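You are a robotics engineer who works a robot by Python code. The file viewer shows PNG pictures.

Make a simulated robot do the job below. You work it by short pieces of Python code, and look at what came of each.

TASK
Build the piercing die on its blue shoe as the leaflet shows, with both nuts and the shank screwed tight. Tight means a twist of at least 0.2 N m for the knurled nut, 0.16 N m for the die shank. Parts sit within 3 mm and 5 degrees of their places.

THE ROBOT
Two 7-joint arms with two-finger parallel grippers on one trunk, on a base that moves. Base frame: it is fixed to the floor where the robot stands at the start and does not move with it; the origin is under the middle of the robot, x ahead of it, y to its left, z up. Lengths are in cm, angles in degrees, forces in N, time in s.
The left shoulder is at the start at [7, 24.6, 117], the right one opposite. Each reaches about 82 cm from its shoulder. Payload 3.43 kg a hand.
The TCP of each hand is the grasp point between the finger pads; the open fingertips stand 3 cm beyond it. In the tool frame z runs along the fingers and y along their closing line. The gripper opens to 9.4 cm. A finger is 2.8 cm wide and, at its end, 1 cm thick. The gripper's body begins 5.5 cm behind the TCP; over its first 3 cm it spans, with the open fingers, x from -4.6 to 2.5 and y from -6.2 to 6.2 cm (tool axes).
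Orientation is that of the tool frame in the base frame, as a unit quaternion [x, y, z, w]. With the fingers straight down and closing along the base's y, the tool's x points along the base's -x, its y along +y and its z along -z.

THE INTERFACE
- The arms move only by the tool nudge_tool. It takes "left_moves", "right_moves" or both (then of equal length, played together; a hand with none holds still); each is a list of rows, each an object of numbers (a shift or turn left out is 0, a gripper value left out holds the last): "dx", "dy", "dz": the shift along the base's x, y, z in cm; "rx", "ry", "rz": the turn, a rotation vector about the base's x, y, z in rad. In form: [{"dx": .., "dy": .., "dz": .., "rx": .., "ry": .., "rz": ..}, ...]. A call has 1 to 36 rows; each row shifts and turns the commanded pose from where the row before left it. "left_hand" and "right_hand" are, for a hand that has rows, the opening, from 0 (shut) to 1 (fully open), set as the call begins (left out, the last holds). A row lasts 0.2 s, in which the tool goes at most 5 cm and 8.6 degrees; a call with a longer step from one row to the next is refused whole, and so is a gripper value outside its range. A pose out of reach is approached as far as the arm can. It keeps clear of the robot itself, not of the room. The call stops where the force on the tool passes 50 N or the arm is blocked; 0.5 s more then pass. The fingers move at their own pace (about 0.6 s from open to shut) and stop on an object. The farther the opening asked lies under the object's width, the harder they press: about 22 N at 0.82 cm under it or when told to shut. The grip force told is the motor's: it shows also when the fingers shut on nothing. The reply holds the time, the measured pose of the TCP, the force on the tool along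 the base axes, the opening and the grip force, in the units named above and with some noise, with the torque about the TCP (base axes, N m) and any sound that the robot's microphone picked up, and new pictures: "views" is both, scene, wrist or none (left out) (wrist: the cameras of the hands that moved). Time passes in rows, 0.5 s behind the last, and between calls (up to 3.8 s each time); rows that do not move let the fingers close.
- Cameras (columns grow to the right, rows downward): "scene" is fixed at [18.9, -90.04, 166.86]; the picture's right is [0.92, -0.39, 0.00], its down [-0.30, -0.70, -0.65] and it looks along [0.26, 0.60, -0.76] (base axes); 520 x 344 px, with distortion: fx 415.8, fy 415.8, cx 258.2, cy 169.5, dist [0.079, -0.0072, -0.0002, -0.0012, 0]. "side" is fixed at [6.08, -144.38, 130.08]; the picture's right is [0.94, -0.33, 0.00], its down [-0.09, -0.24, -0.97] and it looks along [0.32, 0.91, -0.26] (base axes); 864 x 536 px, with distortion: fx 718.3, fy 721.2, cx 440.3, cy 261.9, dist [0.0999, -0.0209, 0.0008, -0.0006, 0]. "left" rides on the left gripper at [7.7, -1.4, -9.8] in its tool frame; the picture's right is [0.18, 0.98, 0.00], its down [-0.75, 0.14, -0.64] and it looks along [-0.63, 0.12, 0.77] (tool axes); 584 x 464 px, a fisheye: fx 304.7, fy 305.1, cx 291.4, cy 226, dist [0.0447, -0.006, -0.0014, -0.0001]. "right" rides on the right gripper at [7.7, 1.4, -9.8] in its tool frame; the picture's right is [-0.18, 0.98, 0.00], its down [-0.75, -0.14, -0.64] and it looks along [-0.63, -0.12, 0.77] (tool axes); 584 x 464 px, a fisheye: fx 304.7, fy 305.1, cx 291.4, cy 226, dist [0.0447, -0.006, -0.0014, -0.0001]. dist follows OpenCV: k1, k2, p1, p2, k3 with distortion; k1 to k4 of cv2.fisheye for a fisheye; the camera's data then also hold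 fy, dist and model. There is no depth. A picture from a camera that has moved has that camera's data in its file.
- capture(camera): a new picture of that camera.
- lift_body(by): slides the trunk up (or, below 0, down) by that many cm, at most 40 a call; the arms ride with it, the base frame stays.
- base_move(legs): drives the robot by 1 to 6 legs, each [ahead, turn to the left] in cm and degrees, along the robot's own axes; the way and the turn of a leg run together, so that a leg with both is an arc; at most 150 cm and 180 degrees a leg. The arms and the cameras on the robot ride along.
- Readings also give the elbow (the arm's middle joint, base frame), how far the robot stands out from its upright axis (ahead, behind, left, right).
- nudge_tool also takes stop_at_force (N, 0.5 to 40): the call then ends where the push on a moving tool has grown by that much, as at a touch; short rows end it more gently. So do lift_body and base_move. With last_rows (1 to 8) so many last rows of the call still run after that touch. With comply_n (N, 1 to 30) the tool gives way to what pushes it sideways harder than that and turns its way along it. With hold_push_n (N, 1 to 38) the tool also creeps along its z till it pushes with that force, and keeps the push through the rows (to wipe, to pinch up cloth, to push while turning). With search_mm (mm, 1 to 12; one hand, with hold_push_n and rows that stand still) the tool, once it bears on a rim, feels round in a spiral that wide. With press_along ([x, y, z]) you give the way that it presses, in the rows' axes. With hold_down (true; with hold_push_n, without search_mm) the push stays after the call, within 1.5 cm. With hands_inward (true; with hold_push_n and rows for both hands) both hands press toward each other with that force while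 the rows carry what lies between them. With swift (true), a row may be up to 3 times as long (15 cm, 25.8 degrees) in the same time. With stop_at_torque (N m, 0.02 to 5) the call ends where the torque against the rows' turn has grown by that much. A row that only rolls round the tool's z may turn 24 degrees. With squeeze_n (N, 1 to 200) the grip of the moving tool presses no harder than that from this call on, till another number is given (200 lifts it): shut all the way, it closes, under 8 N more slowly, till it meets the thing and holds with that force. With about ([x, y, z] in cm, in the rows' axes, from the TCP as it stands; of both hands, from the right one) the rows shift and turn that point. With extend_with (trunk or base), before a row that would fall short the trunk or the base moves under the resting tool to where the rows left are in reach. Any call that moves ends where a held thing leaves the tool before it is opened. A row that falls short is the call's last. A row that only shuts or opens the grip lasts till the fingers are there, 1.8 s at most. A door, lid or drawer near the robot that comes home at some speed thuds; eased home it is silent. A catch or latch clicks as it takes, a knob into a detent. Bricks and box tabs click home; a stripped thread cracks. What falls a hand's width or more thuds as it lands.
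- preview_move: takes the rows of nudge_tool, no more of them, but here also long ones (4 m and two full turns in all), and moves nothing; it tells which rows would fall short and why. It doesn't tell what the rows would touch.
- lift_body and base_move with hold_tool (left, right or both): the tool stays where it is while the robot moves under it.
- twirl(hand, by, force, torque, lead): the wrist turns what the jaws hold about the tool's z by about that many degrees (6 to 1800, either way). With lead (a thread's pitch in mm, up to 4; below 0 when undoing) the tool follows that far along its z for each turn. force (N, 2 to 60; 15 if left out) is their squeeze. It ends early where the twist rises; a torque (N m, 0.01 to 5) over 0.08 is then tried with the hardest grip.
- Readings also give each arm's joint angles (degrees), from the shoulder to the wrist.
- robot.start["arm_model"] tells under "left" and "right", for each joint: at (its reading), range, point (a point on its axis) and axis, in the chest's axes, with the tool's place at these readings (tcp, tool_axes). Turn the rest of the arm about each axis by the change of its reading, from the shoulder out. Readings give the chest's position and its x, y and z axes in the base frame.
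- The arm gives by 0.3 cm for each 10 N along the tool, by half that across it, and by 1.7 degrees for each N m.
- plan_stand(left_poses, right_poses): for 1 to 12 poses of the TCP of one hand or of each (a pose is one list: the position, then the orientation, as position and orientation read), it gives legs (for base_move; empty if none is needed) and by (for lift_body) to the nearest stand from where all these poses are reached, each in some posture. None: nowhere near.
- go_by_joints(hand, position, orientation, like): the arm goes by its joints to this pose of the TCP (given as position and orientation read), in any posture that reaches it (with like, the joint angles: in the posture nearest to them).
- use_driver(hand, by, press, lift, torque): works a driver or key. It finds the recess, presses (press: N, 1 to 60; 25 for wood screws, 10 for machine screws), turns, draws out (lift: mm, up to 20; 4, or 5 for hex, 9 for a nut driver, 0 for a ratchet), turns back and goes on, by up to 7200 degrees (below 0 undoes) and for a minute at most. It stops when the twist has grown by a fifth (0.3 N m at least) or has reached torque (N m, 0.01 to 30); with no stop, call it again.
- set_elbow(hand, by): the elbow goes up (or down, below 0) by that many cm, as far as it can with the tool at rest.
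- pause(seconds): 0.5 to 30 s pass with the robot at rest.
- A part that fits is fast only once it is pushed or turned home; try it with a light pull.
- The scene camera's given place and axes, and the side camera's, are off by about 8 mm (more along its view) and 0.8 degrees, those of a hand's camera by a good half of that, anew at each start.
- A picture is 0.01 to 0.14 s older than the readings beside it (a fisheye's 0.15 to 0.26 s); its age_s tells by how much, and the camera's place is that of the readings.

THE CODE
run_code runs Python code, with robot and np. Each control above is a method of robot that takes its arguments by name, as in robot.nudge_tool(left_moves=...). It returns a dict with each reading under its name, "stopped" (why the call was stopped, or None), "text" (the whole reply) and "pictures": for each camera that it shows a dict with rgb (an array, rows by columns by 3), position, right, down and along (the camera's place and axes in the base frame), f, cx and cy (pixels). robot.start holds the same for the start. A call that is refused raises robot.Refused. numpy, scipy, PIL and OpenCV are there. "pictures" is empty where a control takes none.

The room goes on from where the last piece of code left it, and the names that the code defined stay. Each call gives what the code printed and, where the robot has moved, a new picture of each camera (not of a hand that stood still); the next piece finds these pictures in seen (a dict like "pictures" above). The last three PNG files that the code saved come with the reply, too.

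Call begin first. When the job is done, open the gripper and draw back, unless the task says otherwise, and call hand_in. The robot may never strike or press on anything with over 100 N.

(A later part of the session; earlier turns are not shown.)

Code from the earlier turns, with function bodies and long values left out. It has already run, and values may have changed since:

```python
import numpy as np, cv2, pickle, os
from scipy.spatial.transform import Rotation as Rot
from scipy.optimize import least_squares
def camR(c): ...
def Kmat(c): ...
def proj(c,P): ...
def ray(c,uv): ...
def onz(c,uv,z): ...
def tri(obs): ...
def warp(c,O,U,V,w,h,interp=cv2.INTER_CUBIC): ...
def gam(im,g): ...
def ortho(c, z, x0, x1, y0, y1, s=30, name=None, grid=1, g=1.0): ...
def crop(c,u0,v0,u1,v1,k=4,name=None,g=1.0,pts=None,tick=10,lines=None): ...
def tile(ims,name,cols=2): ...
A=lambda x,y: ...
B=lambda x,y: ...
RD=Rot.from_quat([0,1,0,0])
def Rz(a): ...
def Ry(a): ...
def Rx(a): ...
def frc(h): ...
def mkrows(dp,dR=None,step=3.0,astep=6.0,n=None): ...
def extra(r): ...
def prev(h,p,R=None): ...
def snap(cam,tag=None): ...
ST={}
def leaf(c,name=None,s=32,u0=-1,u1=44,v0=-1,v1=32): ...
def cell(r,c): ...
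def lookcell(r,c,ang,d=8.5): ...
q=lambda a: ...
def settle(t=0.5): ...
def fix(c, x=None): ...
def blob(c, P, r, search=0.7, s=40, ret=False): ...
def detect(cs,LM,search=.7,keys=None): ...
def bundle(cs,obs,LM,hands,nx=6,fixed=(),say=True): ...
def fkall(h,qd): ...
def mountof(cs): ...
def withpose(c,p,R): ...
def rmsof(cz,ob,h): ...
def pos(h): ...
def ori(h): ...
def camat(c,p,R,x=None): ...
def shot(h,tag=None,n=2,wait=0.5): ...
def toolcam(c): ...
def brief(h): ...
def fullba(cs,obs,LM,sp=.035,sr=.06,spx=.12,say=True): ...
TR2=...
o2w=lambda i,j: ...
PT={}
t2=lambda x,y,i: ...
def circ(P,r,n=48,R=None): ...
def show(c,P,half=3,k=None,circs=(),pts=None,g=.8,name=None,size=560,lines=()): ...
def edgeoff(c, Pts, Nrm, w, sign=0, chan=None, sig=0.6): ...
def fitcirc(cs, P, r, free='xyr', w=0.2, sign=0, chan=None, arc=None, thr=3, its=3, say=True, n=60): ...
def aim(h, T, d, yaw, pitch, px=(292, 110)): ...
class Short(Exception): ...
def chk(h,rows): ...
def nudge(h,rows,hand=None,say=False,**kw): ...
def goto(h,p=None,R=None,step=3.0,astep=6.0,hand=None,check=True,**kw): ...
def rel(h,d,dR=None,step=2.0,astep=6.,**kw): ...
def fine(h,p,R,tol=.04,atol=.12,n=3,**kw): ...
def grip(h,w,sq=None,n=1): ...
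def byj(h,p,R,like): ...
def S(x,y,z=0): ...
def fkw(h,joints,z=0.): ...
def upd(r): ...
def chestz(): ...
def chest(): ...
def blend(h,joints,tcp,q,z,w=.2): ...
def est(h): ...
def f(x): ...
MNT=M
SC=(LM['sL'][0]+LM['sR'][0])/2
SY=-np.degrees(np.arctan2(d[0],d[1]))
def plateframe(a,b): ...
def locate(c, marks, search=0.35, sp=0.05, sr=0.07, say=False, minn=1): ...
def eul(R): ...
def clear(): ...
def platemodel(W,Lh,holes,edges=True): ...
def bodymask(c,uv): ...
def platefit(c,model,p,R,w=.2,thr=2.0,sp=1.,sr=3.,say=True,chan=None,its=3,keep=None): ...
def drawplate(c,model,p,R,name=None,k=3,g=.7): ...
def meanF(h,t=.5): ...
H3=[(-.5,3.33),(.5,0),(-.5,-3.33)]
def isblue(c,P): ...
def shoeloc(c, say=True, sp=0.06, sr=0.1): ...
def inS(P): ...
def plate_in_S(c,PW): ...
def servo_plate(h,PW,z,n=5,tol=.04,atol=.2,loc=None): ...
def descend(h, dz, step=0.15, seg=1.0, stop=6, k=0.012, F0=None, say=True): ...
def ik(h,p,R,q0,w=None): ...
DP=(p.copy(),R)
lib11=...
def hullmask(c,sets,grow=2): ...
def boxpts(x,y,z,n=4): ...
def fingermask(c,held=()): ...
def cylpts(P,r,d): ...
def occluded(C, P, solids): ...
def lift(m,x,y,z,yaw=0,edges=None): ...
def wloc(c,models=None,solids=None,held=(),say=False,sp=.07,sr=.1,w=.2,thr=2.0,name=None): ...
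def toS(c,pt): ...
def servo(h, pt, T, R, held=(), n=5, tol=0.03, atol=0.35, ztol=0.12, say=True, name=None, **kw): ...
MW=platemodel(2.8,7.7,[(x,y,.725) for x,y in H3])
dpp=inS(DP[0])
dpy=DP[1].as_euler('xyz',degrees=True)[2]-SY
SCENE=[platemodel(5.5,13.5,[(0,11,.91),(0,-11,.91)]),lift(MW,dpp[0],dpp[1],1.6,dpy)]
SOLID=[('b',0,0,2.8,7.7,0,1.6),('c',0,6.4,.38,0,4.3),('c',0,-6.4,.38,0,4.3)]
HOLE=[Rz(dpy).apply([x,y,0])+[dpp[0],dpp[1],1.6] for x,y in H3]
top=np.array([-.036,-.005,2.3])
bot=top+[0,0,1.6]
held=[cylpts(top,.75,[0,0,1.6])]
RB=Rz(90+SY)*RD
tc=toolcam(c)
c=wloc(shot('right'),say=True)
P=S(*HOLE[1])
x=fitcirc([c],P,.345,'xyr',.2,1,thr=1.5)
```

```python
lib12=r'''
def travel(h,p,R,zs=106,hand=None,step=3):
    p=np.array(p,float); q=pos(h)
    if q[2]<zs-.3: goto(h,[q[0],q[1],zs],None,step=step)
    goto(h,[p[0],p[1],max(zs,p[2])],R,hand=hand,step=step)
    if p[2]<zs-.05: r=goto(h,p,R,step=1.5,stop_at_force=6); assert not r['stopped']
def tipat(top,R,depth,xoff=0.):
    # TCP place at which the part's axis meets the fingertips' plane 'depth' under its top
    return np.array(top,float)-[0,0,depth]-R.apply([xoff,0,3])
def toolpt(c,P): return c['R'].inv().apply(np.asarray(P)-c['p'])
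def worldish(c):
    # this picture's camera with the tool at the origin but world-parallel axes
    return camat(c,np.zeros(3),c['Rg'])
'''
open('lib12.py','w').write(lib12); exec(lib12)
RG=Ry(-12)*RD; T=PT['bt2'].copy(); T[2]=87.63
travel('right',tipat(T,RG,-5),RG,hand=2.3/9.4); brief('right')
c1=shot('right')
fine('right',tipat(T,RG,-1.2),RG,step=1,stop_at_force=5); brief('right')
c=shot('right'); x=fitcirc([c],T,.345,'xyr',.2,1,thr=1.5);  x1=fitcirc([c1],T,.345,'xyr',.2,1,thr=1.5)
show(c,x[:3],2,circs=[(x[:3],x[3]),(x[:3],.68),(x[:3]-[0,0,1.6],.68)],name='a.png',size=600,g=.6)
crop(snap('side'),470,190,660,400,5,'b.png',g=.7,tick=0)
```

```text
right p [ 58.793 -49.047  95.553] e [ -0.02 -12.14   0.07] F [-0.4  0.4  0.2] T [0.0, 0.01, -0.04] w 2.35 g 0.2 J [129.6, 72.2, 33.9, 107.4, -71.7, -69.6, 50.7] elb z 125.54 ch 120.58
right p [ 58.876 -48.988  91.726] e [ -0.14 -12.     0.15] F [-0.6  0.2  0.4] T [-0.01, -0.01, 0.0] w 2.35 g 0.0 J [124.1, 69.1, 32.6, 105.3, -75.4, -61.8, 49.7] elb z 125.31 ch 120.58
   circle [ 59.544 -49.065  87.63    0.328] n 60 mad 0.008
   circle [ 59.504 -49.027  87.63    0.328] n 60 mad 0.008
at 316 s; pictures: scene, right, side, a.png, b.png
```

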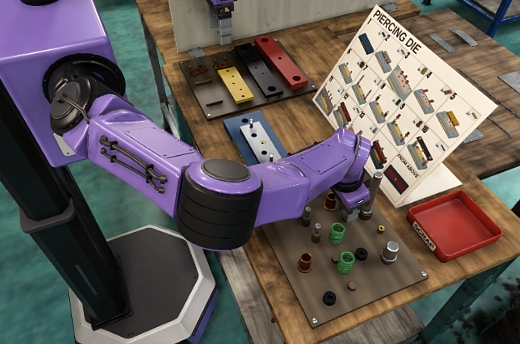

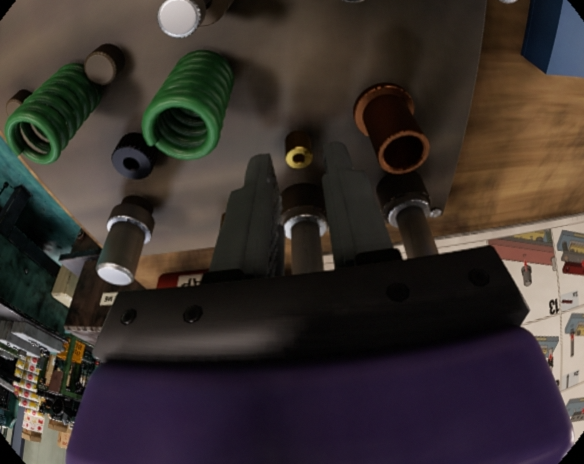

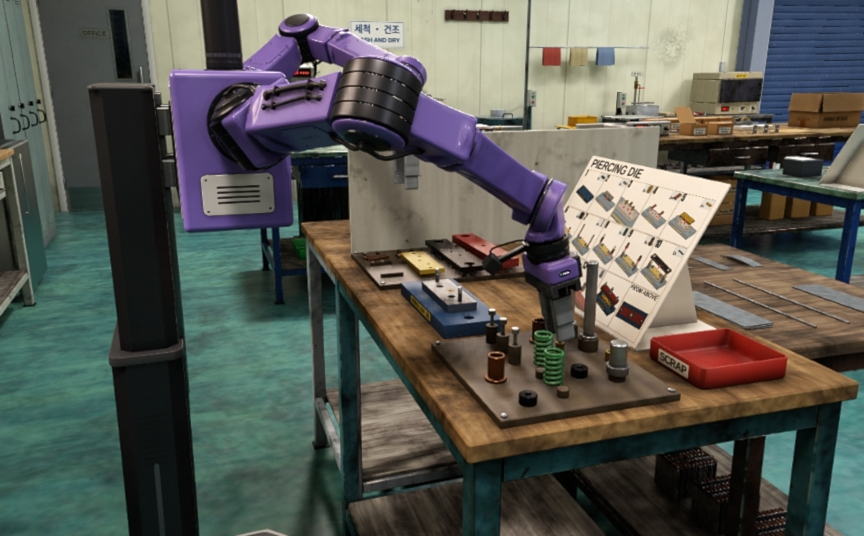

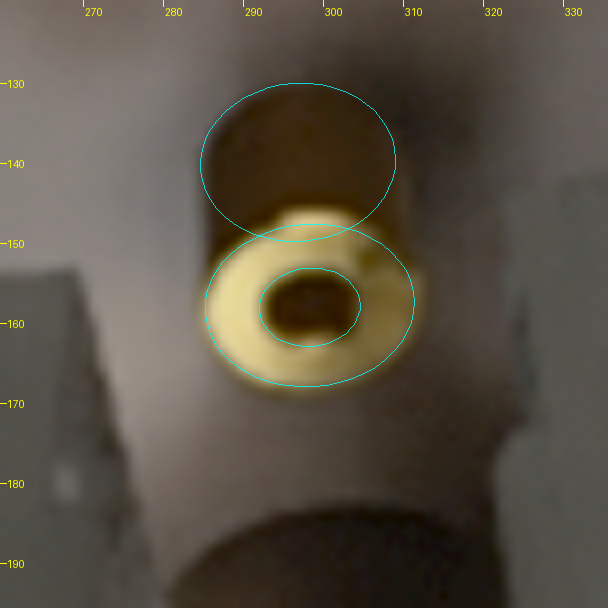

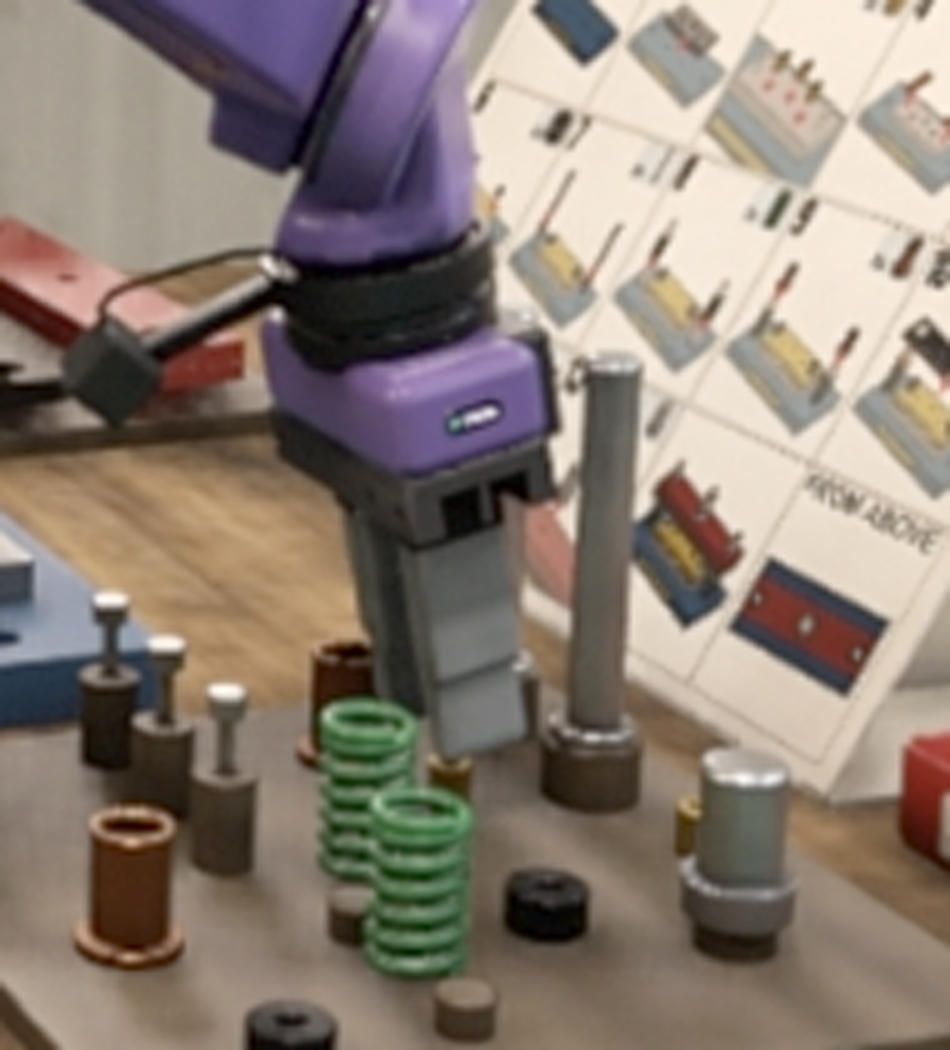

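```python
def takeround(h,c,T,R,depth,rin,sq=None,lift_=1.5,xoff=0.,sign=1,w=.15,stop=5):
    # from the hover picture c, go down round the part whose top is T, shut, lift; gives top (tool), axis (tool, pointing down)
    r=rel(h,tipat(T,R,depth,xoff)-c['p'],R*c['R'].inv(),step=.5,stop_at_force=stop); assert not r['stopped']
    settle(); p,Rg=est(h); zt=T[2]-p[2]
    grip(h,0,sq); brief(h)
    rel(h,[0,0,lift_],step=.4); brief(h)
    c=shot(h); k=camat(c,np.zeros(3),Rg); g=np.r_[T[:2]-p[:2],zt]
    x=fitcirc([k],g,rin,'xyr',w,sign,thr=1.5)
    top=Rg.inv().apply(x[:3]); ax=Rg.inv().apply([0,0,-1]); print('   top',top,'axis',ax)
    return top,ax,k,x
T=np.r_[x[0]-.02,x[1],87.63]
top,ax,k,x=takeround('right',c,T,RG,.65,.335)
show(k,x[:3],2,circs=[(x[:3],x[3]),(x[:3],.68),(x[:3]-[0,0,1.6],.68)],name='a.png',size=600,g=.6)
```

```text
right p [ 58.873 -49.033  89.973] e [  0.36 -12.21  -0.06] F [-0.3  1.2  0.4] T [0.01, 0.04, 0.02] w 1.23 g 21.7 J [121.4, 68.0, 32.2, 104.1, -76.9, -57.8, 48.9] elb z 125.07 ch 120.58
right p [ 58.883 -49.014  91.491] e [  0.34 -12.34  -0.01] F [0.1 0.  0.6] T [-0.03, -0.04, 0.01] w 1.23 g 21.9 J [124.2, 69.2, 32.0, 105.2, -75.6, -60.6, 49.1] elb z 125.12 ch 120.58
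   circle [ 0.713  0.009 -2.361  0.352] n 60 mad 0.013
   top [-0.205  0.012  2.458] axis [0.208 0.002 0.978]
at 320 s; pictures: scene, right, side, a.png
```

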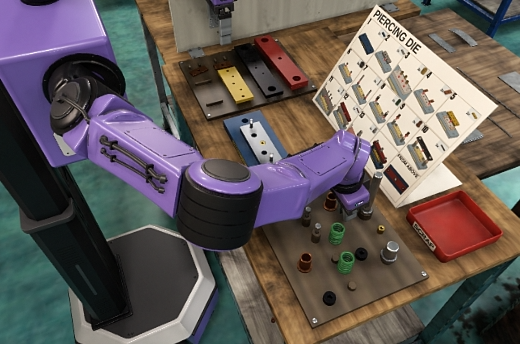

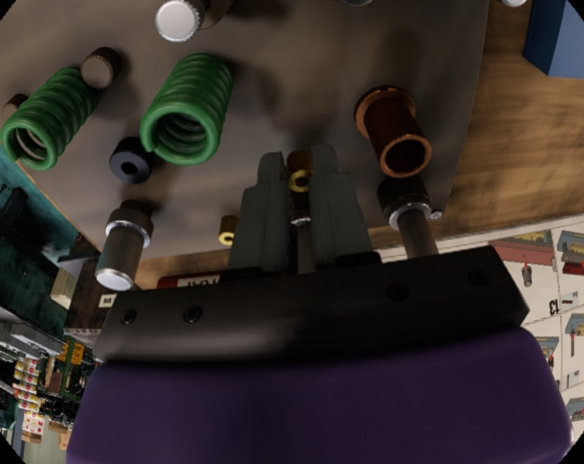

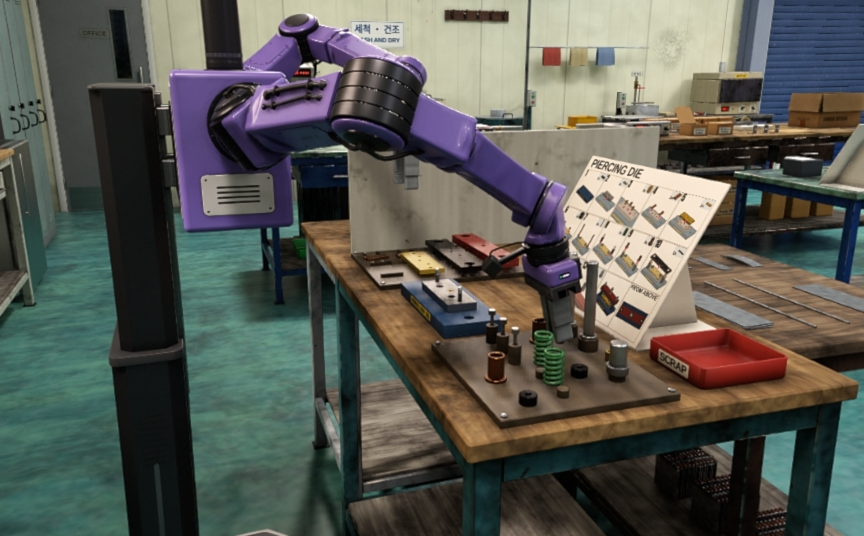

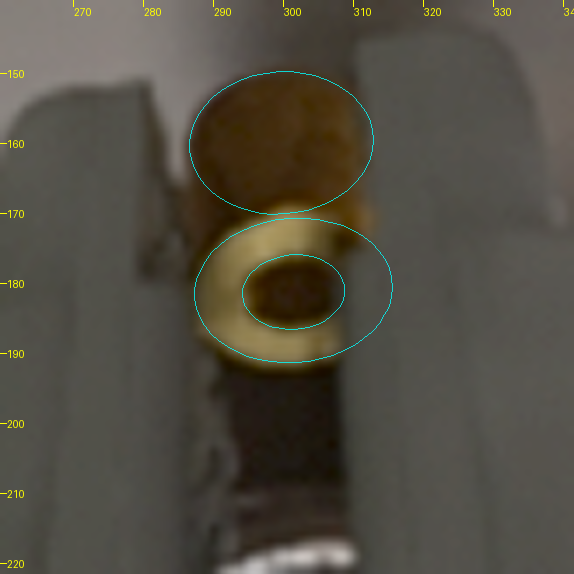

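```python
def putbutton(top,ax,hole,R,depth):
    bot=top+1.6*ax; held=[np.r_[circ(top,.8,16),circ(bot,.8,16)]]
    travel('right',S(*(hole+[0,0,.4]))-R.apply(bot),R)
    c,e=servo('right',bot,hole+[0,0,.25],R,held,tol=.035,name='a.png')
    r=rel('right',[0,0,-(.25+e[2]+depth)],step=.07,stop_at_force=4); print(meanF('right'))
    c=wloc(shot('right'),held=held); e=toS(c,bot)-hole; print(e); brief('right')
    return r,e
top[1]=0
SCENE[1]=lift(platemodel(2.8,7.7,[(x,y,.725) for x,y in (H3[0],H3[2])]),dpp[0],dpp[1],1.6,dpy)
r,e=putbutton(top,ax,HOLE[0],Rz(90+SY)*RG,.55)
def letgo(hole):
    grip('right',2.4); rel('right',[0,0,2.5],step=1)
    c=wloc(shot('right'),say=True); P=S(*hole)
    show(c,P,2,circs=[(P,.725),(P,.345)],name='b.png',size=600,g=.6)
if not r['stopped'] and e[2]<-.4: letgo(HOLE[0])
```

```text
err [ 0.037 -0.06   0.22 ] ang [ 0.17  0.14 -0.21] n 189 mad 0.10 corr [-0.027 -0.021  0.026]
   err [ 0.057 -0.054  0.017] ang [ 0.2   0.1  -0.21] n 185 mad 0.11 corr [0.029 0.004 0.097]
   err [-0.08   0.034 -0.011] ang [-0.27  0.3   0.26] n 188 mad 0.10 corr [-0.008 -0.012  0.082]
   err [-0.002  0.021  0.038] ang [ 0.03 -0.21 -0.07] n 187 mad 0.09 corr [-0.01 -0.02 -0.02]
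   >> stopped in row 11 (right hand): the force on the tool changed by as much as was asked; the commanded pose now lies on the row's line, as far along as the tool got
[0.8 0.8 0. ]
[-0.009  0.052 -0.188]
right p [ 49.893 -19.278  92.934] e [  0.27 -11.97  89.54] F [ 0.5  0.2 -0.1] T [-0.03, 0.01, 0.0] w 1.23 g 22.0 J [109.1, 39.6, 53.8, 119.2, -67.8, -59.6, -1.3] elb z 126.84 ch 120.8
at 340 s; pictures: scene, right, side, a.png
```

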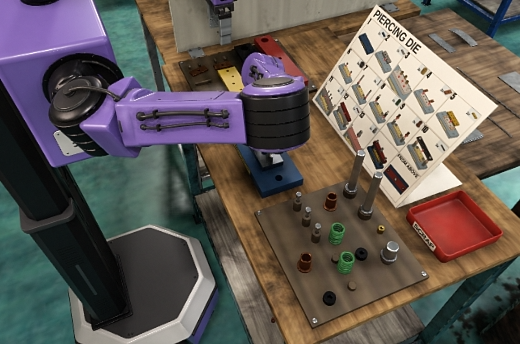

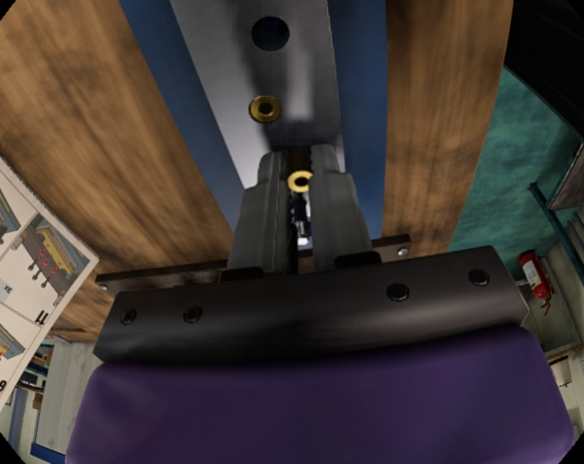

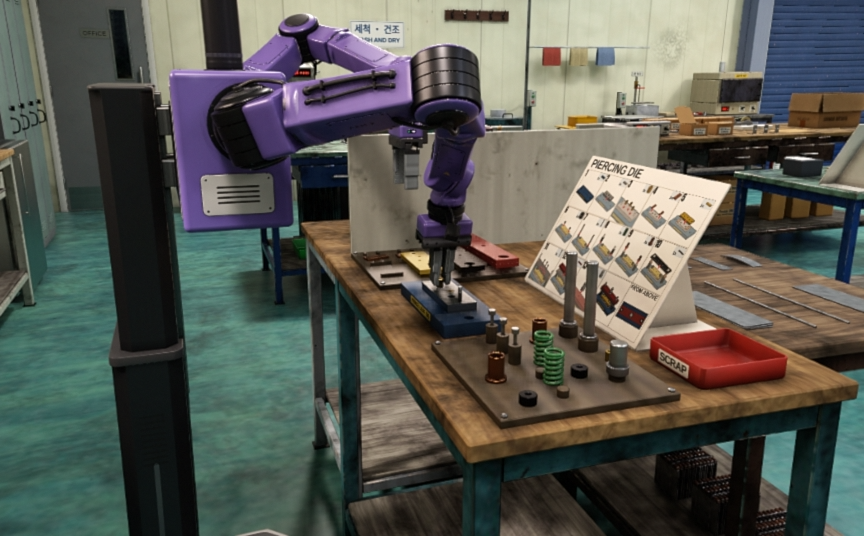

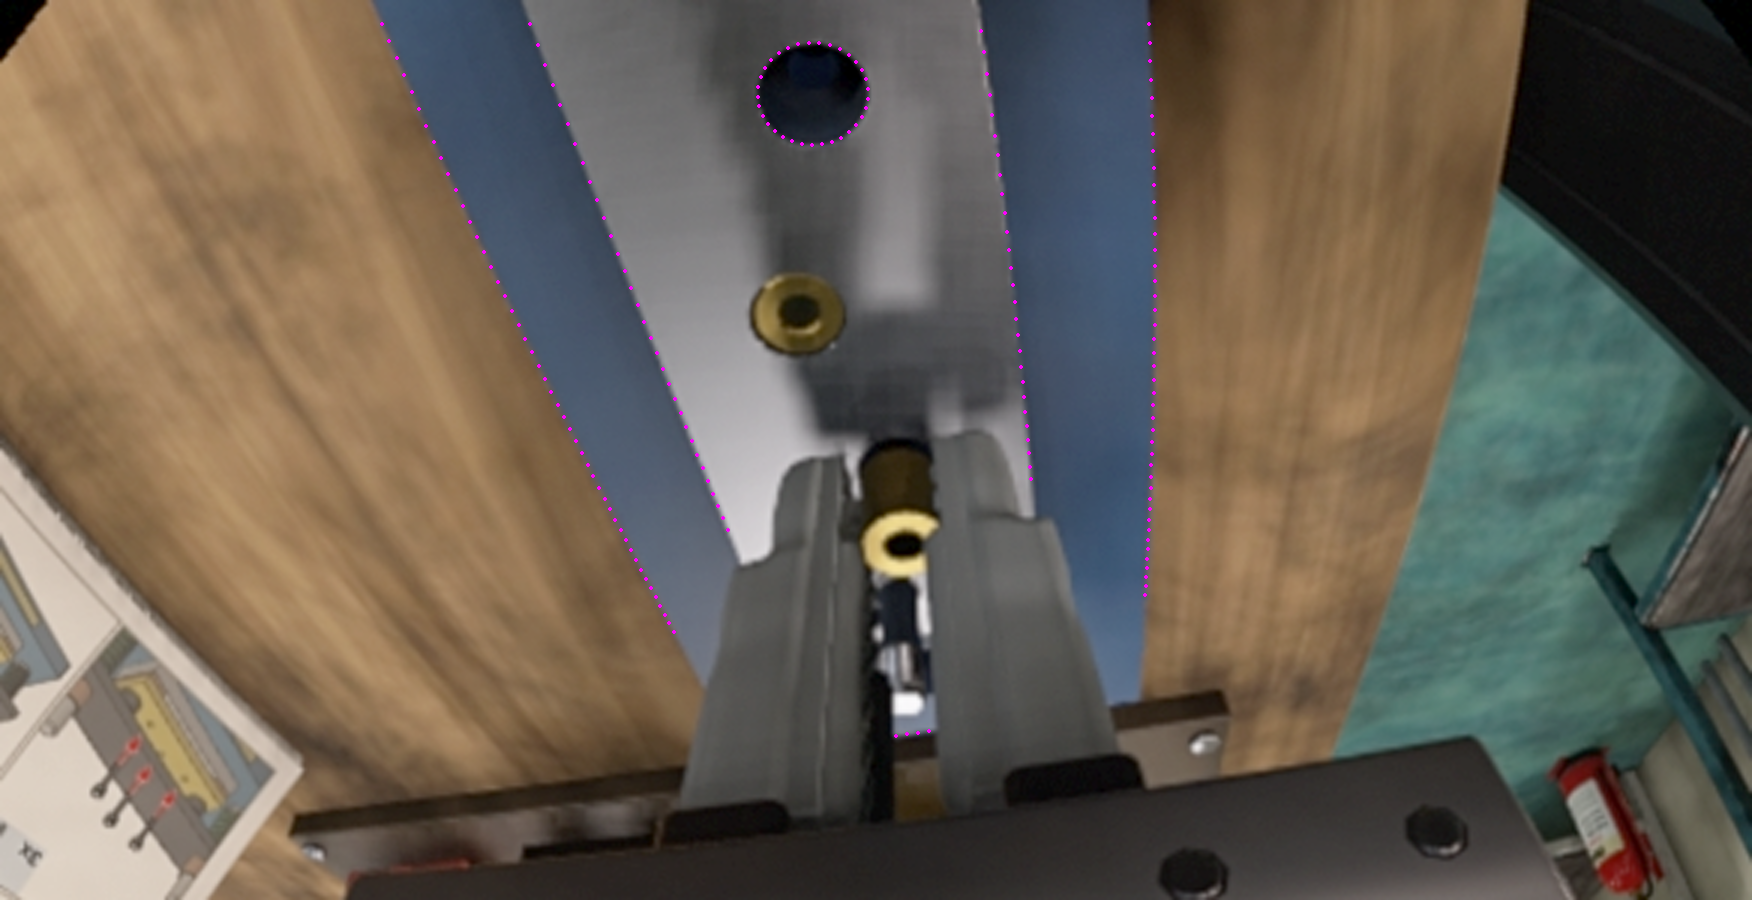

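```python
bot=top+1.6*ax; held=[np.r_[circ(top,.8,16),circ(bot,.8,16)]]
c=wloc(shot('right'),held=held); Pt=c['p']+c['R'].apply(top); P=S(*HOLE[0])
x=fitcirc([c],Pt,.335,'xyr',.15,1,thr=1.5); print(inS(x[:3])-HOLE[0],inS(Pt)-HOLE[0])
show(c,P+[0,0,.7],2,circs=[(P,.725),(Pt,.68)],name='a.png',size=700,g=.55)
for i in range(3):
    r=rel('right',[0,-.03 if i==0 else 0,-.1],step=.05); F=meanF('right'); print(F,ST['right_wrist_torque'],pos('right'))
    if F[2]>3: break
c=wloc(shot('right'),held=held); print(toS(c,bot)-HOLE[0])
```

```text
circle [ 49.92  -18.568  90.587   0.326] n 60 mad 0.005
[0.032 0.042 1.412] [0.004 0.054 1.412]
[0.  0.6 2.5] [0.02, 0.01, -0.02] [ 49.849 -19.282  92.952]
[-0.7 -0.3  5.6] [0.01, 0.0, 0.02] [ 49.87  -19.284  92.945]
[-0.015  0.013 -0.187]
at 343 s; pictures: scene, side, a.png
```

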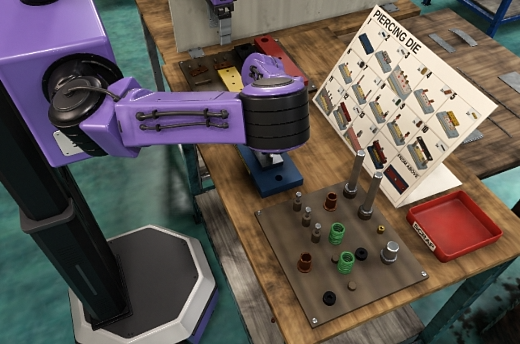

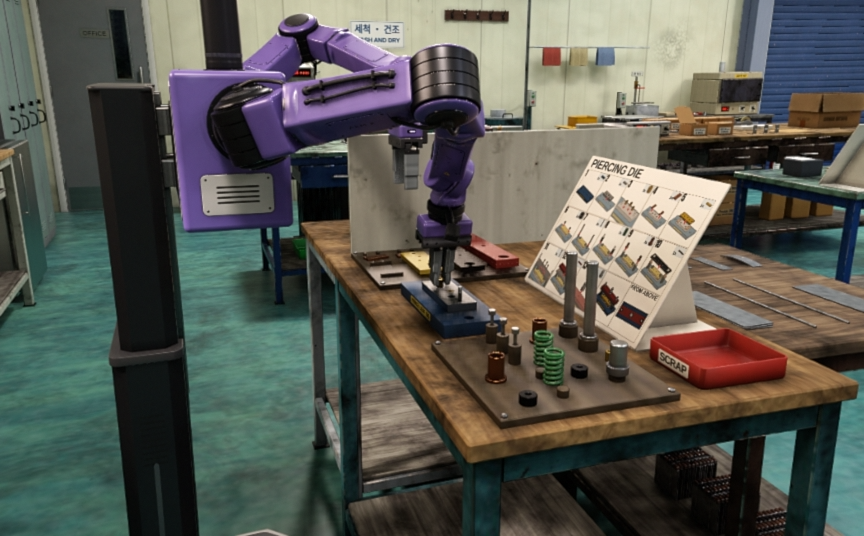

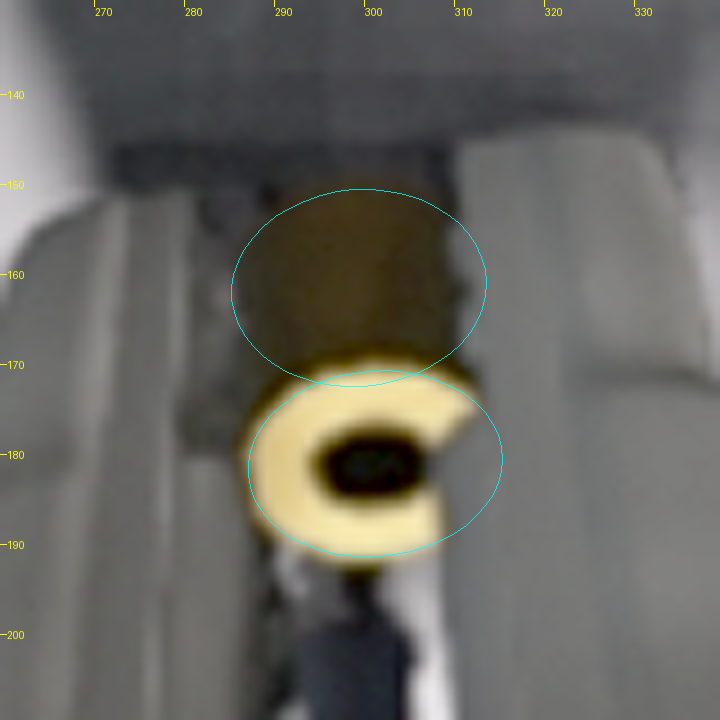

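```python
def alongray(h,top,ax,dz):
    # slide the estimate along the camera ray so that it lies dz higher
    C=MNT[h][0]; v=top-C; return top-v*dz/np.dot(v,ax)
top2=alongray('right',top,ax,.17); top2[1]=0; print(top,top2)
top=top2; bot=top+1.6*ax; held=[np.r_[circ(top,.8,16),circ(bot,.8,16)]]
rel('right',[0,0,.5],step=.25)
R=Rz(90+SY)*RG
c,e=servo('right',bot,HOLE[0]+[0,0,.25],R,held,tol=.035)
r=rel('right',[0,0,-(.25+e[2]+.42)],step=.07,stop_at_force=4); print(meanF('right'))
c=wloc(shot('right'),held=held); e=toS(c,bot)-HOLE[0]; print(e); brief('right')
Pt=c['p']+c['R'].apply(top); P=S(*HOLE[0]); show(c,P+[0,0,.7],2,circs=[(P,.725),(Pt,.68)],name='a.png',size=600,g=.55)
```

```text
[-0.205  0.     2.458] [-0.084  0.     2.258]
   err [-0.002 -0.162  0.026] ang [ 0.01 -0.26 -0.08] n 184 mad 0.11 corr [ 0.062 -0.004 -0.019]
   err [-0.054 -0.028  0.015] ang [ 0.02 -0.22 -0.07] n 185 mad 0.09 corr [-0.007 -0.008  0.017]
   err [ 0.012  0.015 -0.013] ang [ 0.23  0.21 -0.06] n 187 mad 0.11 corr [0.046 0.03  0.02 ]
[-0.6  0.3  0.4]
[ 0.081  0.032 -0.433]
right p [ 49.922 -19.088  92.501] e [ -0.12 -11.82  89.54] F [ 0.3  0.3 -0.3] T [0.01, 0.01, 0.02] w 1.23 g 22.3 J [109.1, 38.7, 53.1, 119.0, -68.9, -58.5, -0.7] elb z 127.19 ch 120.79
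at 350 s; pictures: scene, right, side, a.png
```

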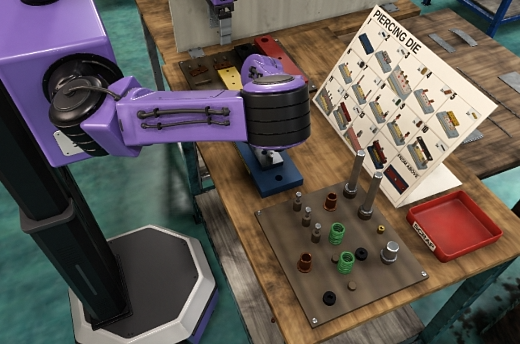

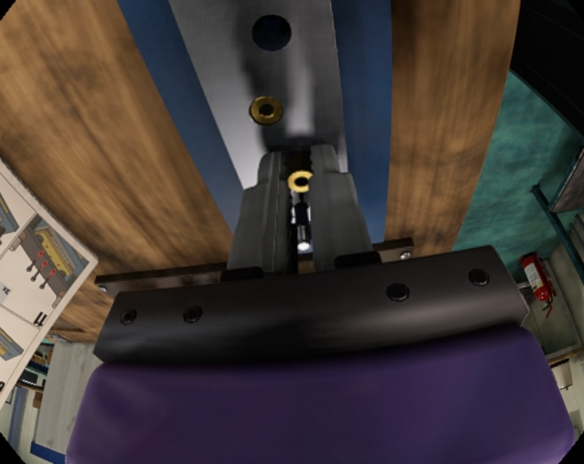

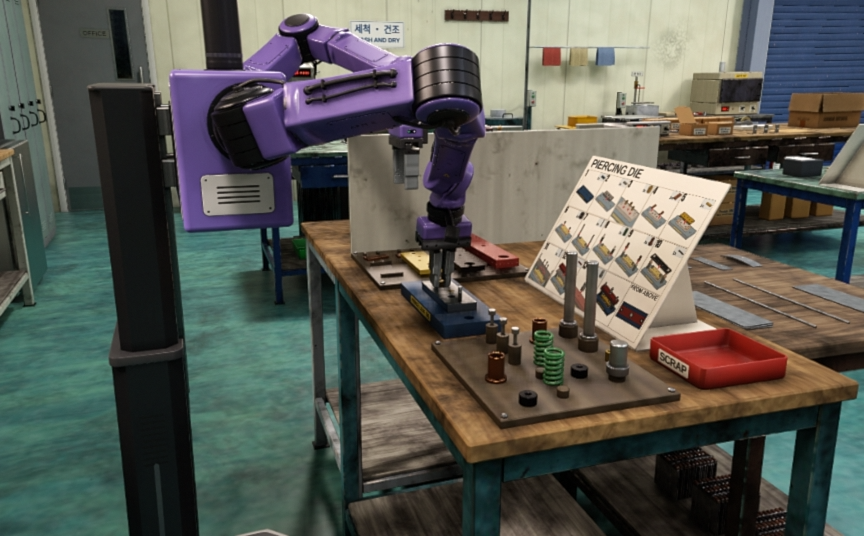

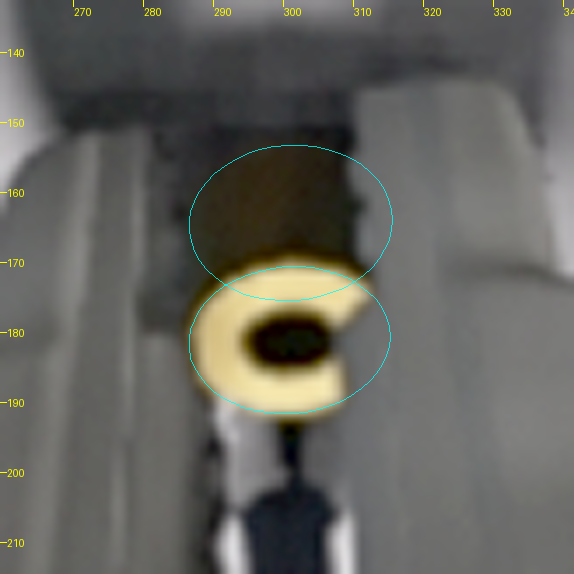

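```python
letgo(HOLE[0])
RG3=Rz(90)*Ry(-12)*RD; T=PT['bt3'].copy(); T[2]=87.78
travel('right',tipat(T,RG3,-5),RG3,hand=2.3/9.4); brief('right')
c1=shot('right')
fine('right',tipat(T,RG3,-1.2),RG3,step=1,stop_at_force=5); brief('right')
c=shot('right'); x=fitcirc([c],T,.345,'xyr',.2,1,thr=1.5);  x1=fitcirc([c1],T,.345,'xyr',.2,1,thr=1.5)
x3=fitcirc([c,c1,TR2[2],TR2[3],TR2[1]],T,.345,'xyzr',.2,1,thr=1.5)
show(c,x[:3],2,circs=[(x[:3],x[3]),(x[:3],.68),(x[:3]-[0,0,1.6],.68)],name='a.png',size=600,g=.6)
```

```text
wloc n 229 mad px 0.12 corr [ 0.018 -0.042  0.031  0.02  -0.084  0.14 ] sd [0.01  0.009 0.008]
right p [ 64.985 -55.303  95.797] e [ -0.01 -12.04  90.18] F [-0.2  0.8 -0.2] T [-0.01, -0.01, 0.01] w 2.37 g 0.0 J [105.8, 59.9, 54.5, 67.9, -36.1, -86.7, -65.2] elb z 123.02 ch 120.4
right p [ 64.895 -55.3    91.874] e [ -0.1  -12.14  90.12] F [ 0.7 -0.2  0.3] T [-0.04, -0.01, -0.03] w 2.37 g 0.1 J [101.2, 58.5, 53.6, 66.1, -36.7, -80.7, -69.3] elb z 122.04 ch 120.4
   circle [ 64.915 -54.624  87.78    0.338] n 60 mad 0.007
   circle [ 64.864 -54.71   87.78    0.308] n 60 mad 0.009
   circle [ 64.871 -54.736  87.829   0.299] n 286 mad 0.020
at 367 s; pictures: scene, right, side, b.png, a.png
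```

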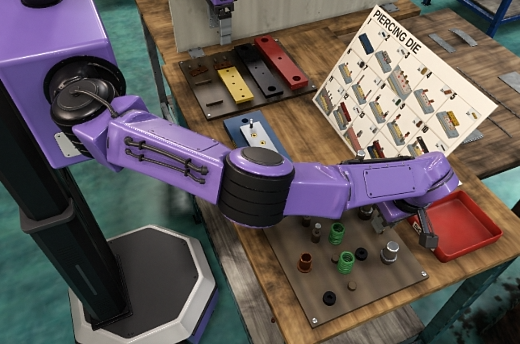

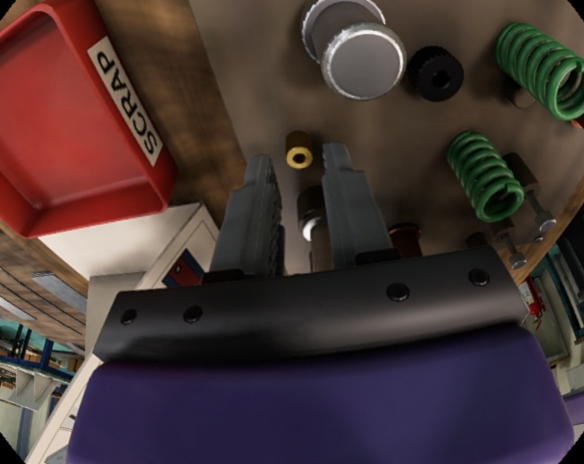

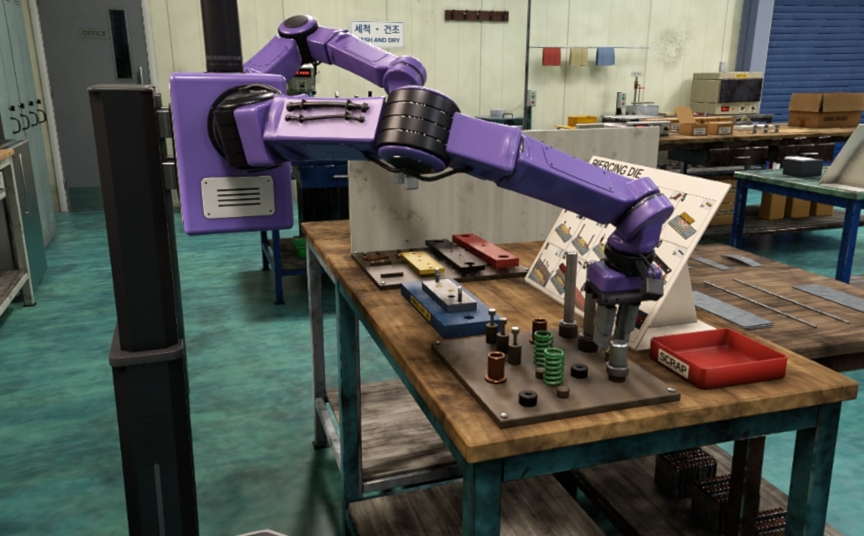

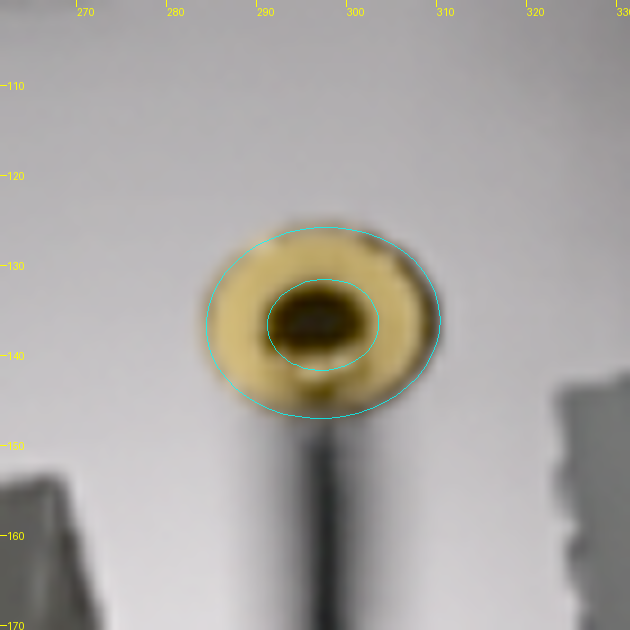

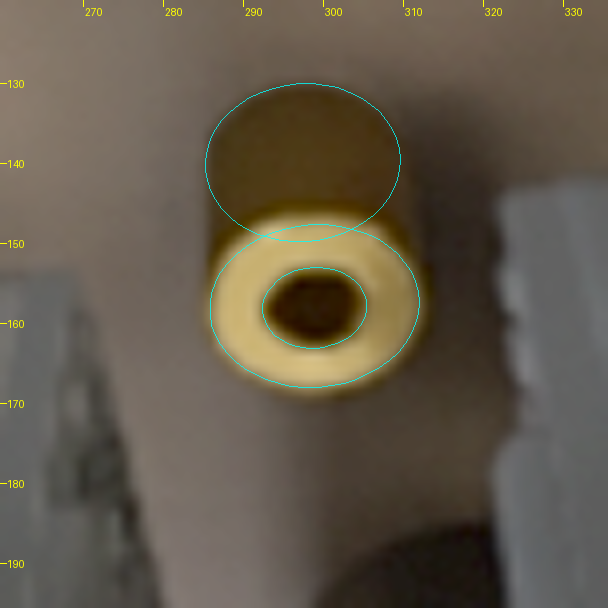

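```python
def touchz(h,bot,spot,R,held,gap=.5,f=2.5):
    # set the point bot on a flat spot (shoe frame); gives how much higher it sits than thought
    goto(h,S(*(np.array(spot)+[0,0,gap]))-R.apply(bot),R,step=1,stop_at_force=5)
    F0=meanF(h)
    r=rel(h,[0,0,-gap-.5],step=.06,stop_at_force=f); assert r['stopped']
    for i in range(4):
        F=meanF(h)-F0
        if F[2]>1.5: break
        rel(h,[0,0,-.06])
    c=wloc(shot(h),held=held); e=toS(c,bot)-spot; print('   touch',e,'F',F)
    rel(h,[0,0,.6],step=.3); return -e[2]
T=np.array([x[0],-54.68,87.83])
top,ax,k,x=takeround('right',c,T,RG3,.68,.335); top[1]=0
R=Rz(90+SY)*RG
bot=top+1.6*ax; held=[np.r_[circ(top,.8,16),circ(bot,.8,16)]]
SCENE[1]=lift(platemodel(2.8,7.7,[(x,y,.725) for x,y in (H3[2],)]),dpp[0],dpp[1],1.6,dpy)
spot=np.array([1.3,-2.6,1.6])
travel('right',S(*(spot+[0,0,1]))-R.apply(bot),R)
dz=touchz('right',bot,spot,R,held)
top=alongray('right',top,ax,dz); top[1]=0; bot=top+1.6*ax; print(top)
goto('right',S(*(HOLE[2]+[0,0,.4]))-R.apply(bot),R,step=1)
c,e=servo('right',bot,HOLE[2]+[0,0,.25],R,held,tol=.035)
low=toS(c,[1.4,0,3])[2]-1.6; print('finger corner',low)
r=rel('right',[0,0,-(low-.1)],step=.07,stop_at_force=4); print(meanF('right'))
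c=wloc(shot('right'),held=held); e=toS(c,bot)-HOLE[2]; print(e); brief('right')
if not r['stopped'] and e[2]<-.35: letgo(HOLE[2])
```

```text
right p [ 64.933 -55.354  90.064] e [ -0.05 -12.13  89.66] F [ 0.3  0.3 -1.1] T [0.01, 0.0, 0.01] w 1.27 g 21.8 J [98.8, 57.4, 53.4, 64.5, -36.5, -78.3, -70.9] elb z 121.29 ch 120.4
right p [ 64.85  -55.377  91.589] e [  0.07 -12.1   89.7 ] F [ 1.2  0.1 -0.3] T [0.01, 0.01, -0.03] w 1.27 g 21.7 J [101.2, 58.2, 52.9, 65.8, -36.3, -80.3, -69.4] elb z 121.94 ch 120.4
   circle [ 0.006  0.635 -2.22   0.332] n 60 mad 0.007
   top [-0.156 -0.002  2.303] axis [0.209 0.    0.978]
   >> stopped in row 12 (right hand): the force on the tool changed by as much as was asked; the commanded pose now lies on the row's line, as far along as the tool got
   touch [-0.01   0.084 -0.025] F [-0.9 -0.8  3.2]
[-0.138  0.     2.274]
   err [-0.087  0.098  0.223] ang [-0.04 -0.41 -0.01] n 164 mad 0.10 corr [ 0.038 -0.     0.073]
   err [-0.011 -0.022 -0.004] ang [-0.33  0.25 -0.  ] n 157 mad 0.11 corr [ 0.053 -0.03   0.044]
finger corner 0.8083245070044938
[ 0.8  0.3 -0.9]
[ 0.067 -0.054 -0.379]
right p [ 49.904 -25.938  92.512] e [ -0.33 -12.34  89.63] F [-0.6  0.5  0. ] T [-0.02, 0.0, 0.02] w 1.27 g 21.8 J [114.0, 51.0, 46.1, 122.6, -68.6, -58.4, -11.3] elb z 127.16 ch 120.92
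   wloc n 191 mad px 0.15 corr [ 0.054 -0.006  0.049 -0.008 -0.036  0.162] sd [0.011 0.007 0.009]
at 397 s; pictures: scene, right, side, b.png
```

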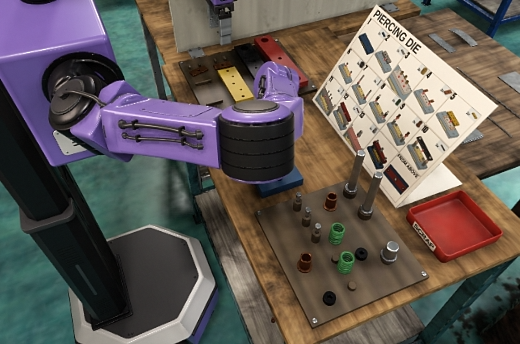

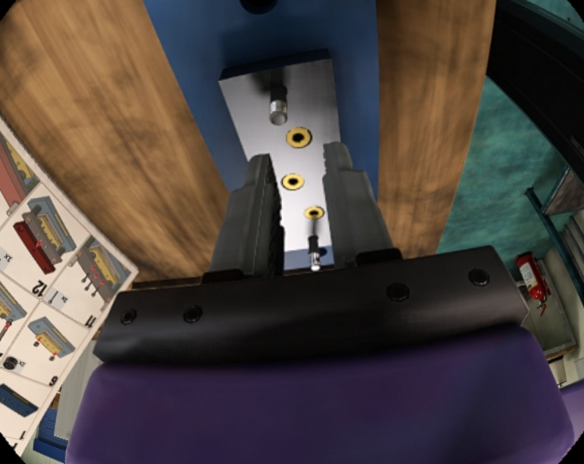

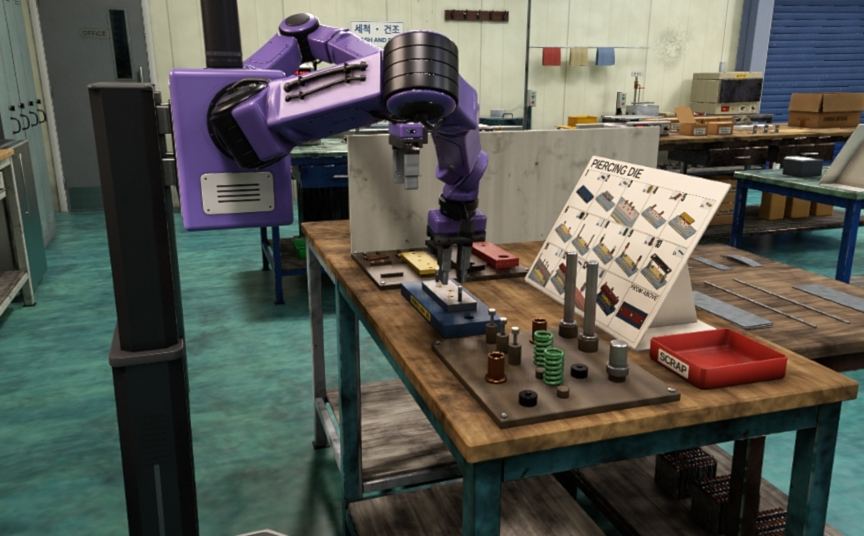

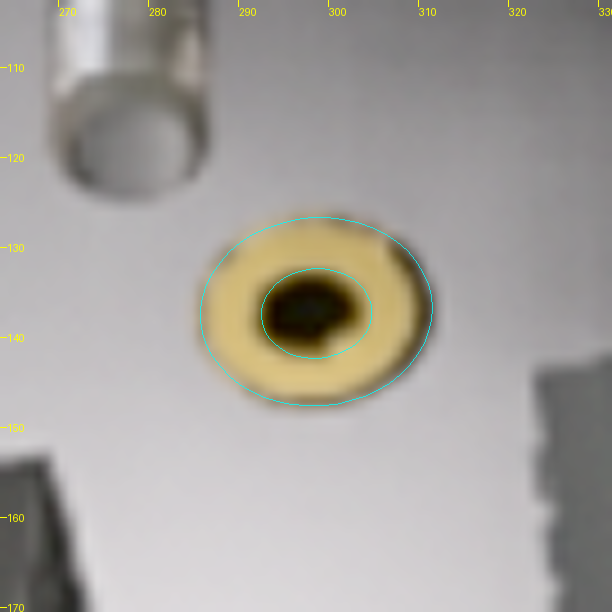

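```python
travel('right',[50,-52,108],RD,zs=108); brief('right')
SPV=[]
for p,a in (([52,13,99],0),([48,17,97],0),([55,17,97],0),([50,14,97],60)):
    goto('left',p,Rz(a)*RD,hand=1); SPV.append(shot('left')); brief('left'); print(clear())
goto('left',[50,14,100],Rz(20)*RD)
tile([ortho(c,86.6,42,60,11,24,45,g=.6) for c in SPV],'a.png',2)
```

```text
right p [ 50.056 -51.811 107.926] e [0.16 0.27 0.15] F [-0.4 -0.3 -0.9] T [-0.02, 0.02, 0.01] w 2.38 g 0.0 J [156.6, 89.9, 33.4, 115.0, -42.7, -123.1, 68.2] elb z 121.23 ch 120.89
left p [52.037 12.915 99.025] e [-0.17 -0.11  0.02] F [-0.4  0.1 -0.3] T [0.0, -0.01, 0.0] w 9.4 g 0.0 J [128.0, 53.1, 42.5, 120.6, 80.0, 78.1, -146.6] elb z 130.79 ch 120.91
13.5
left p [48.08  17.07  96.961] e [0.05 0.26 0.02] F [-0.3  0.4  0.4] T [0.02, -0.01, -0.01] w 9.4 g 0.2 J [133.9, 64.6, 33.1, 128.4, 72.0, 79.5, -148.9] elb z 129.02 ch 120.91
10.7
left p [54.925 16.98  96.962] e [ 0.31 -0.31 -0.  ] F [-0.3 -0.4  0.1] T [0.0, -0.02, 0.02] w 9.4 g 0.1 J [126.0, 54.4, 39.3, 113.6, 80.0, 75.9, -153.9] elb z 129.86 ch 120.91
10.7
left p [49.994 14.037 96.995] e [-0.16  0.11 60.03] F [-0.3  0.3 -0.6] T [-0.02, -0.02, -0.02] w 9.4 g 0.1 J [126.2, 58.1, 41.4, 124.7, 74.3, 78.0, -84.9] elb z 129.3 ch 120.91
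11.7
at 414 s; pictures: scene, right, left, side, a.png
```

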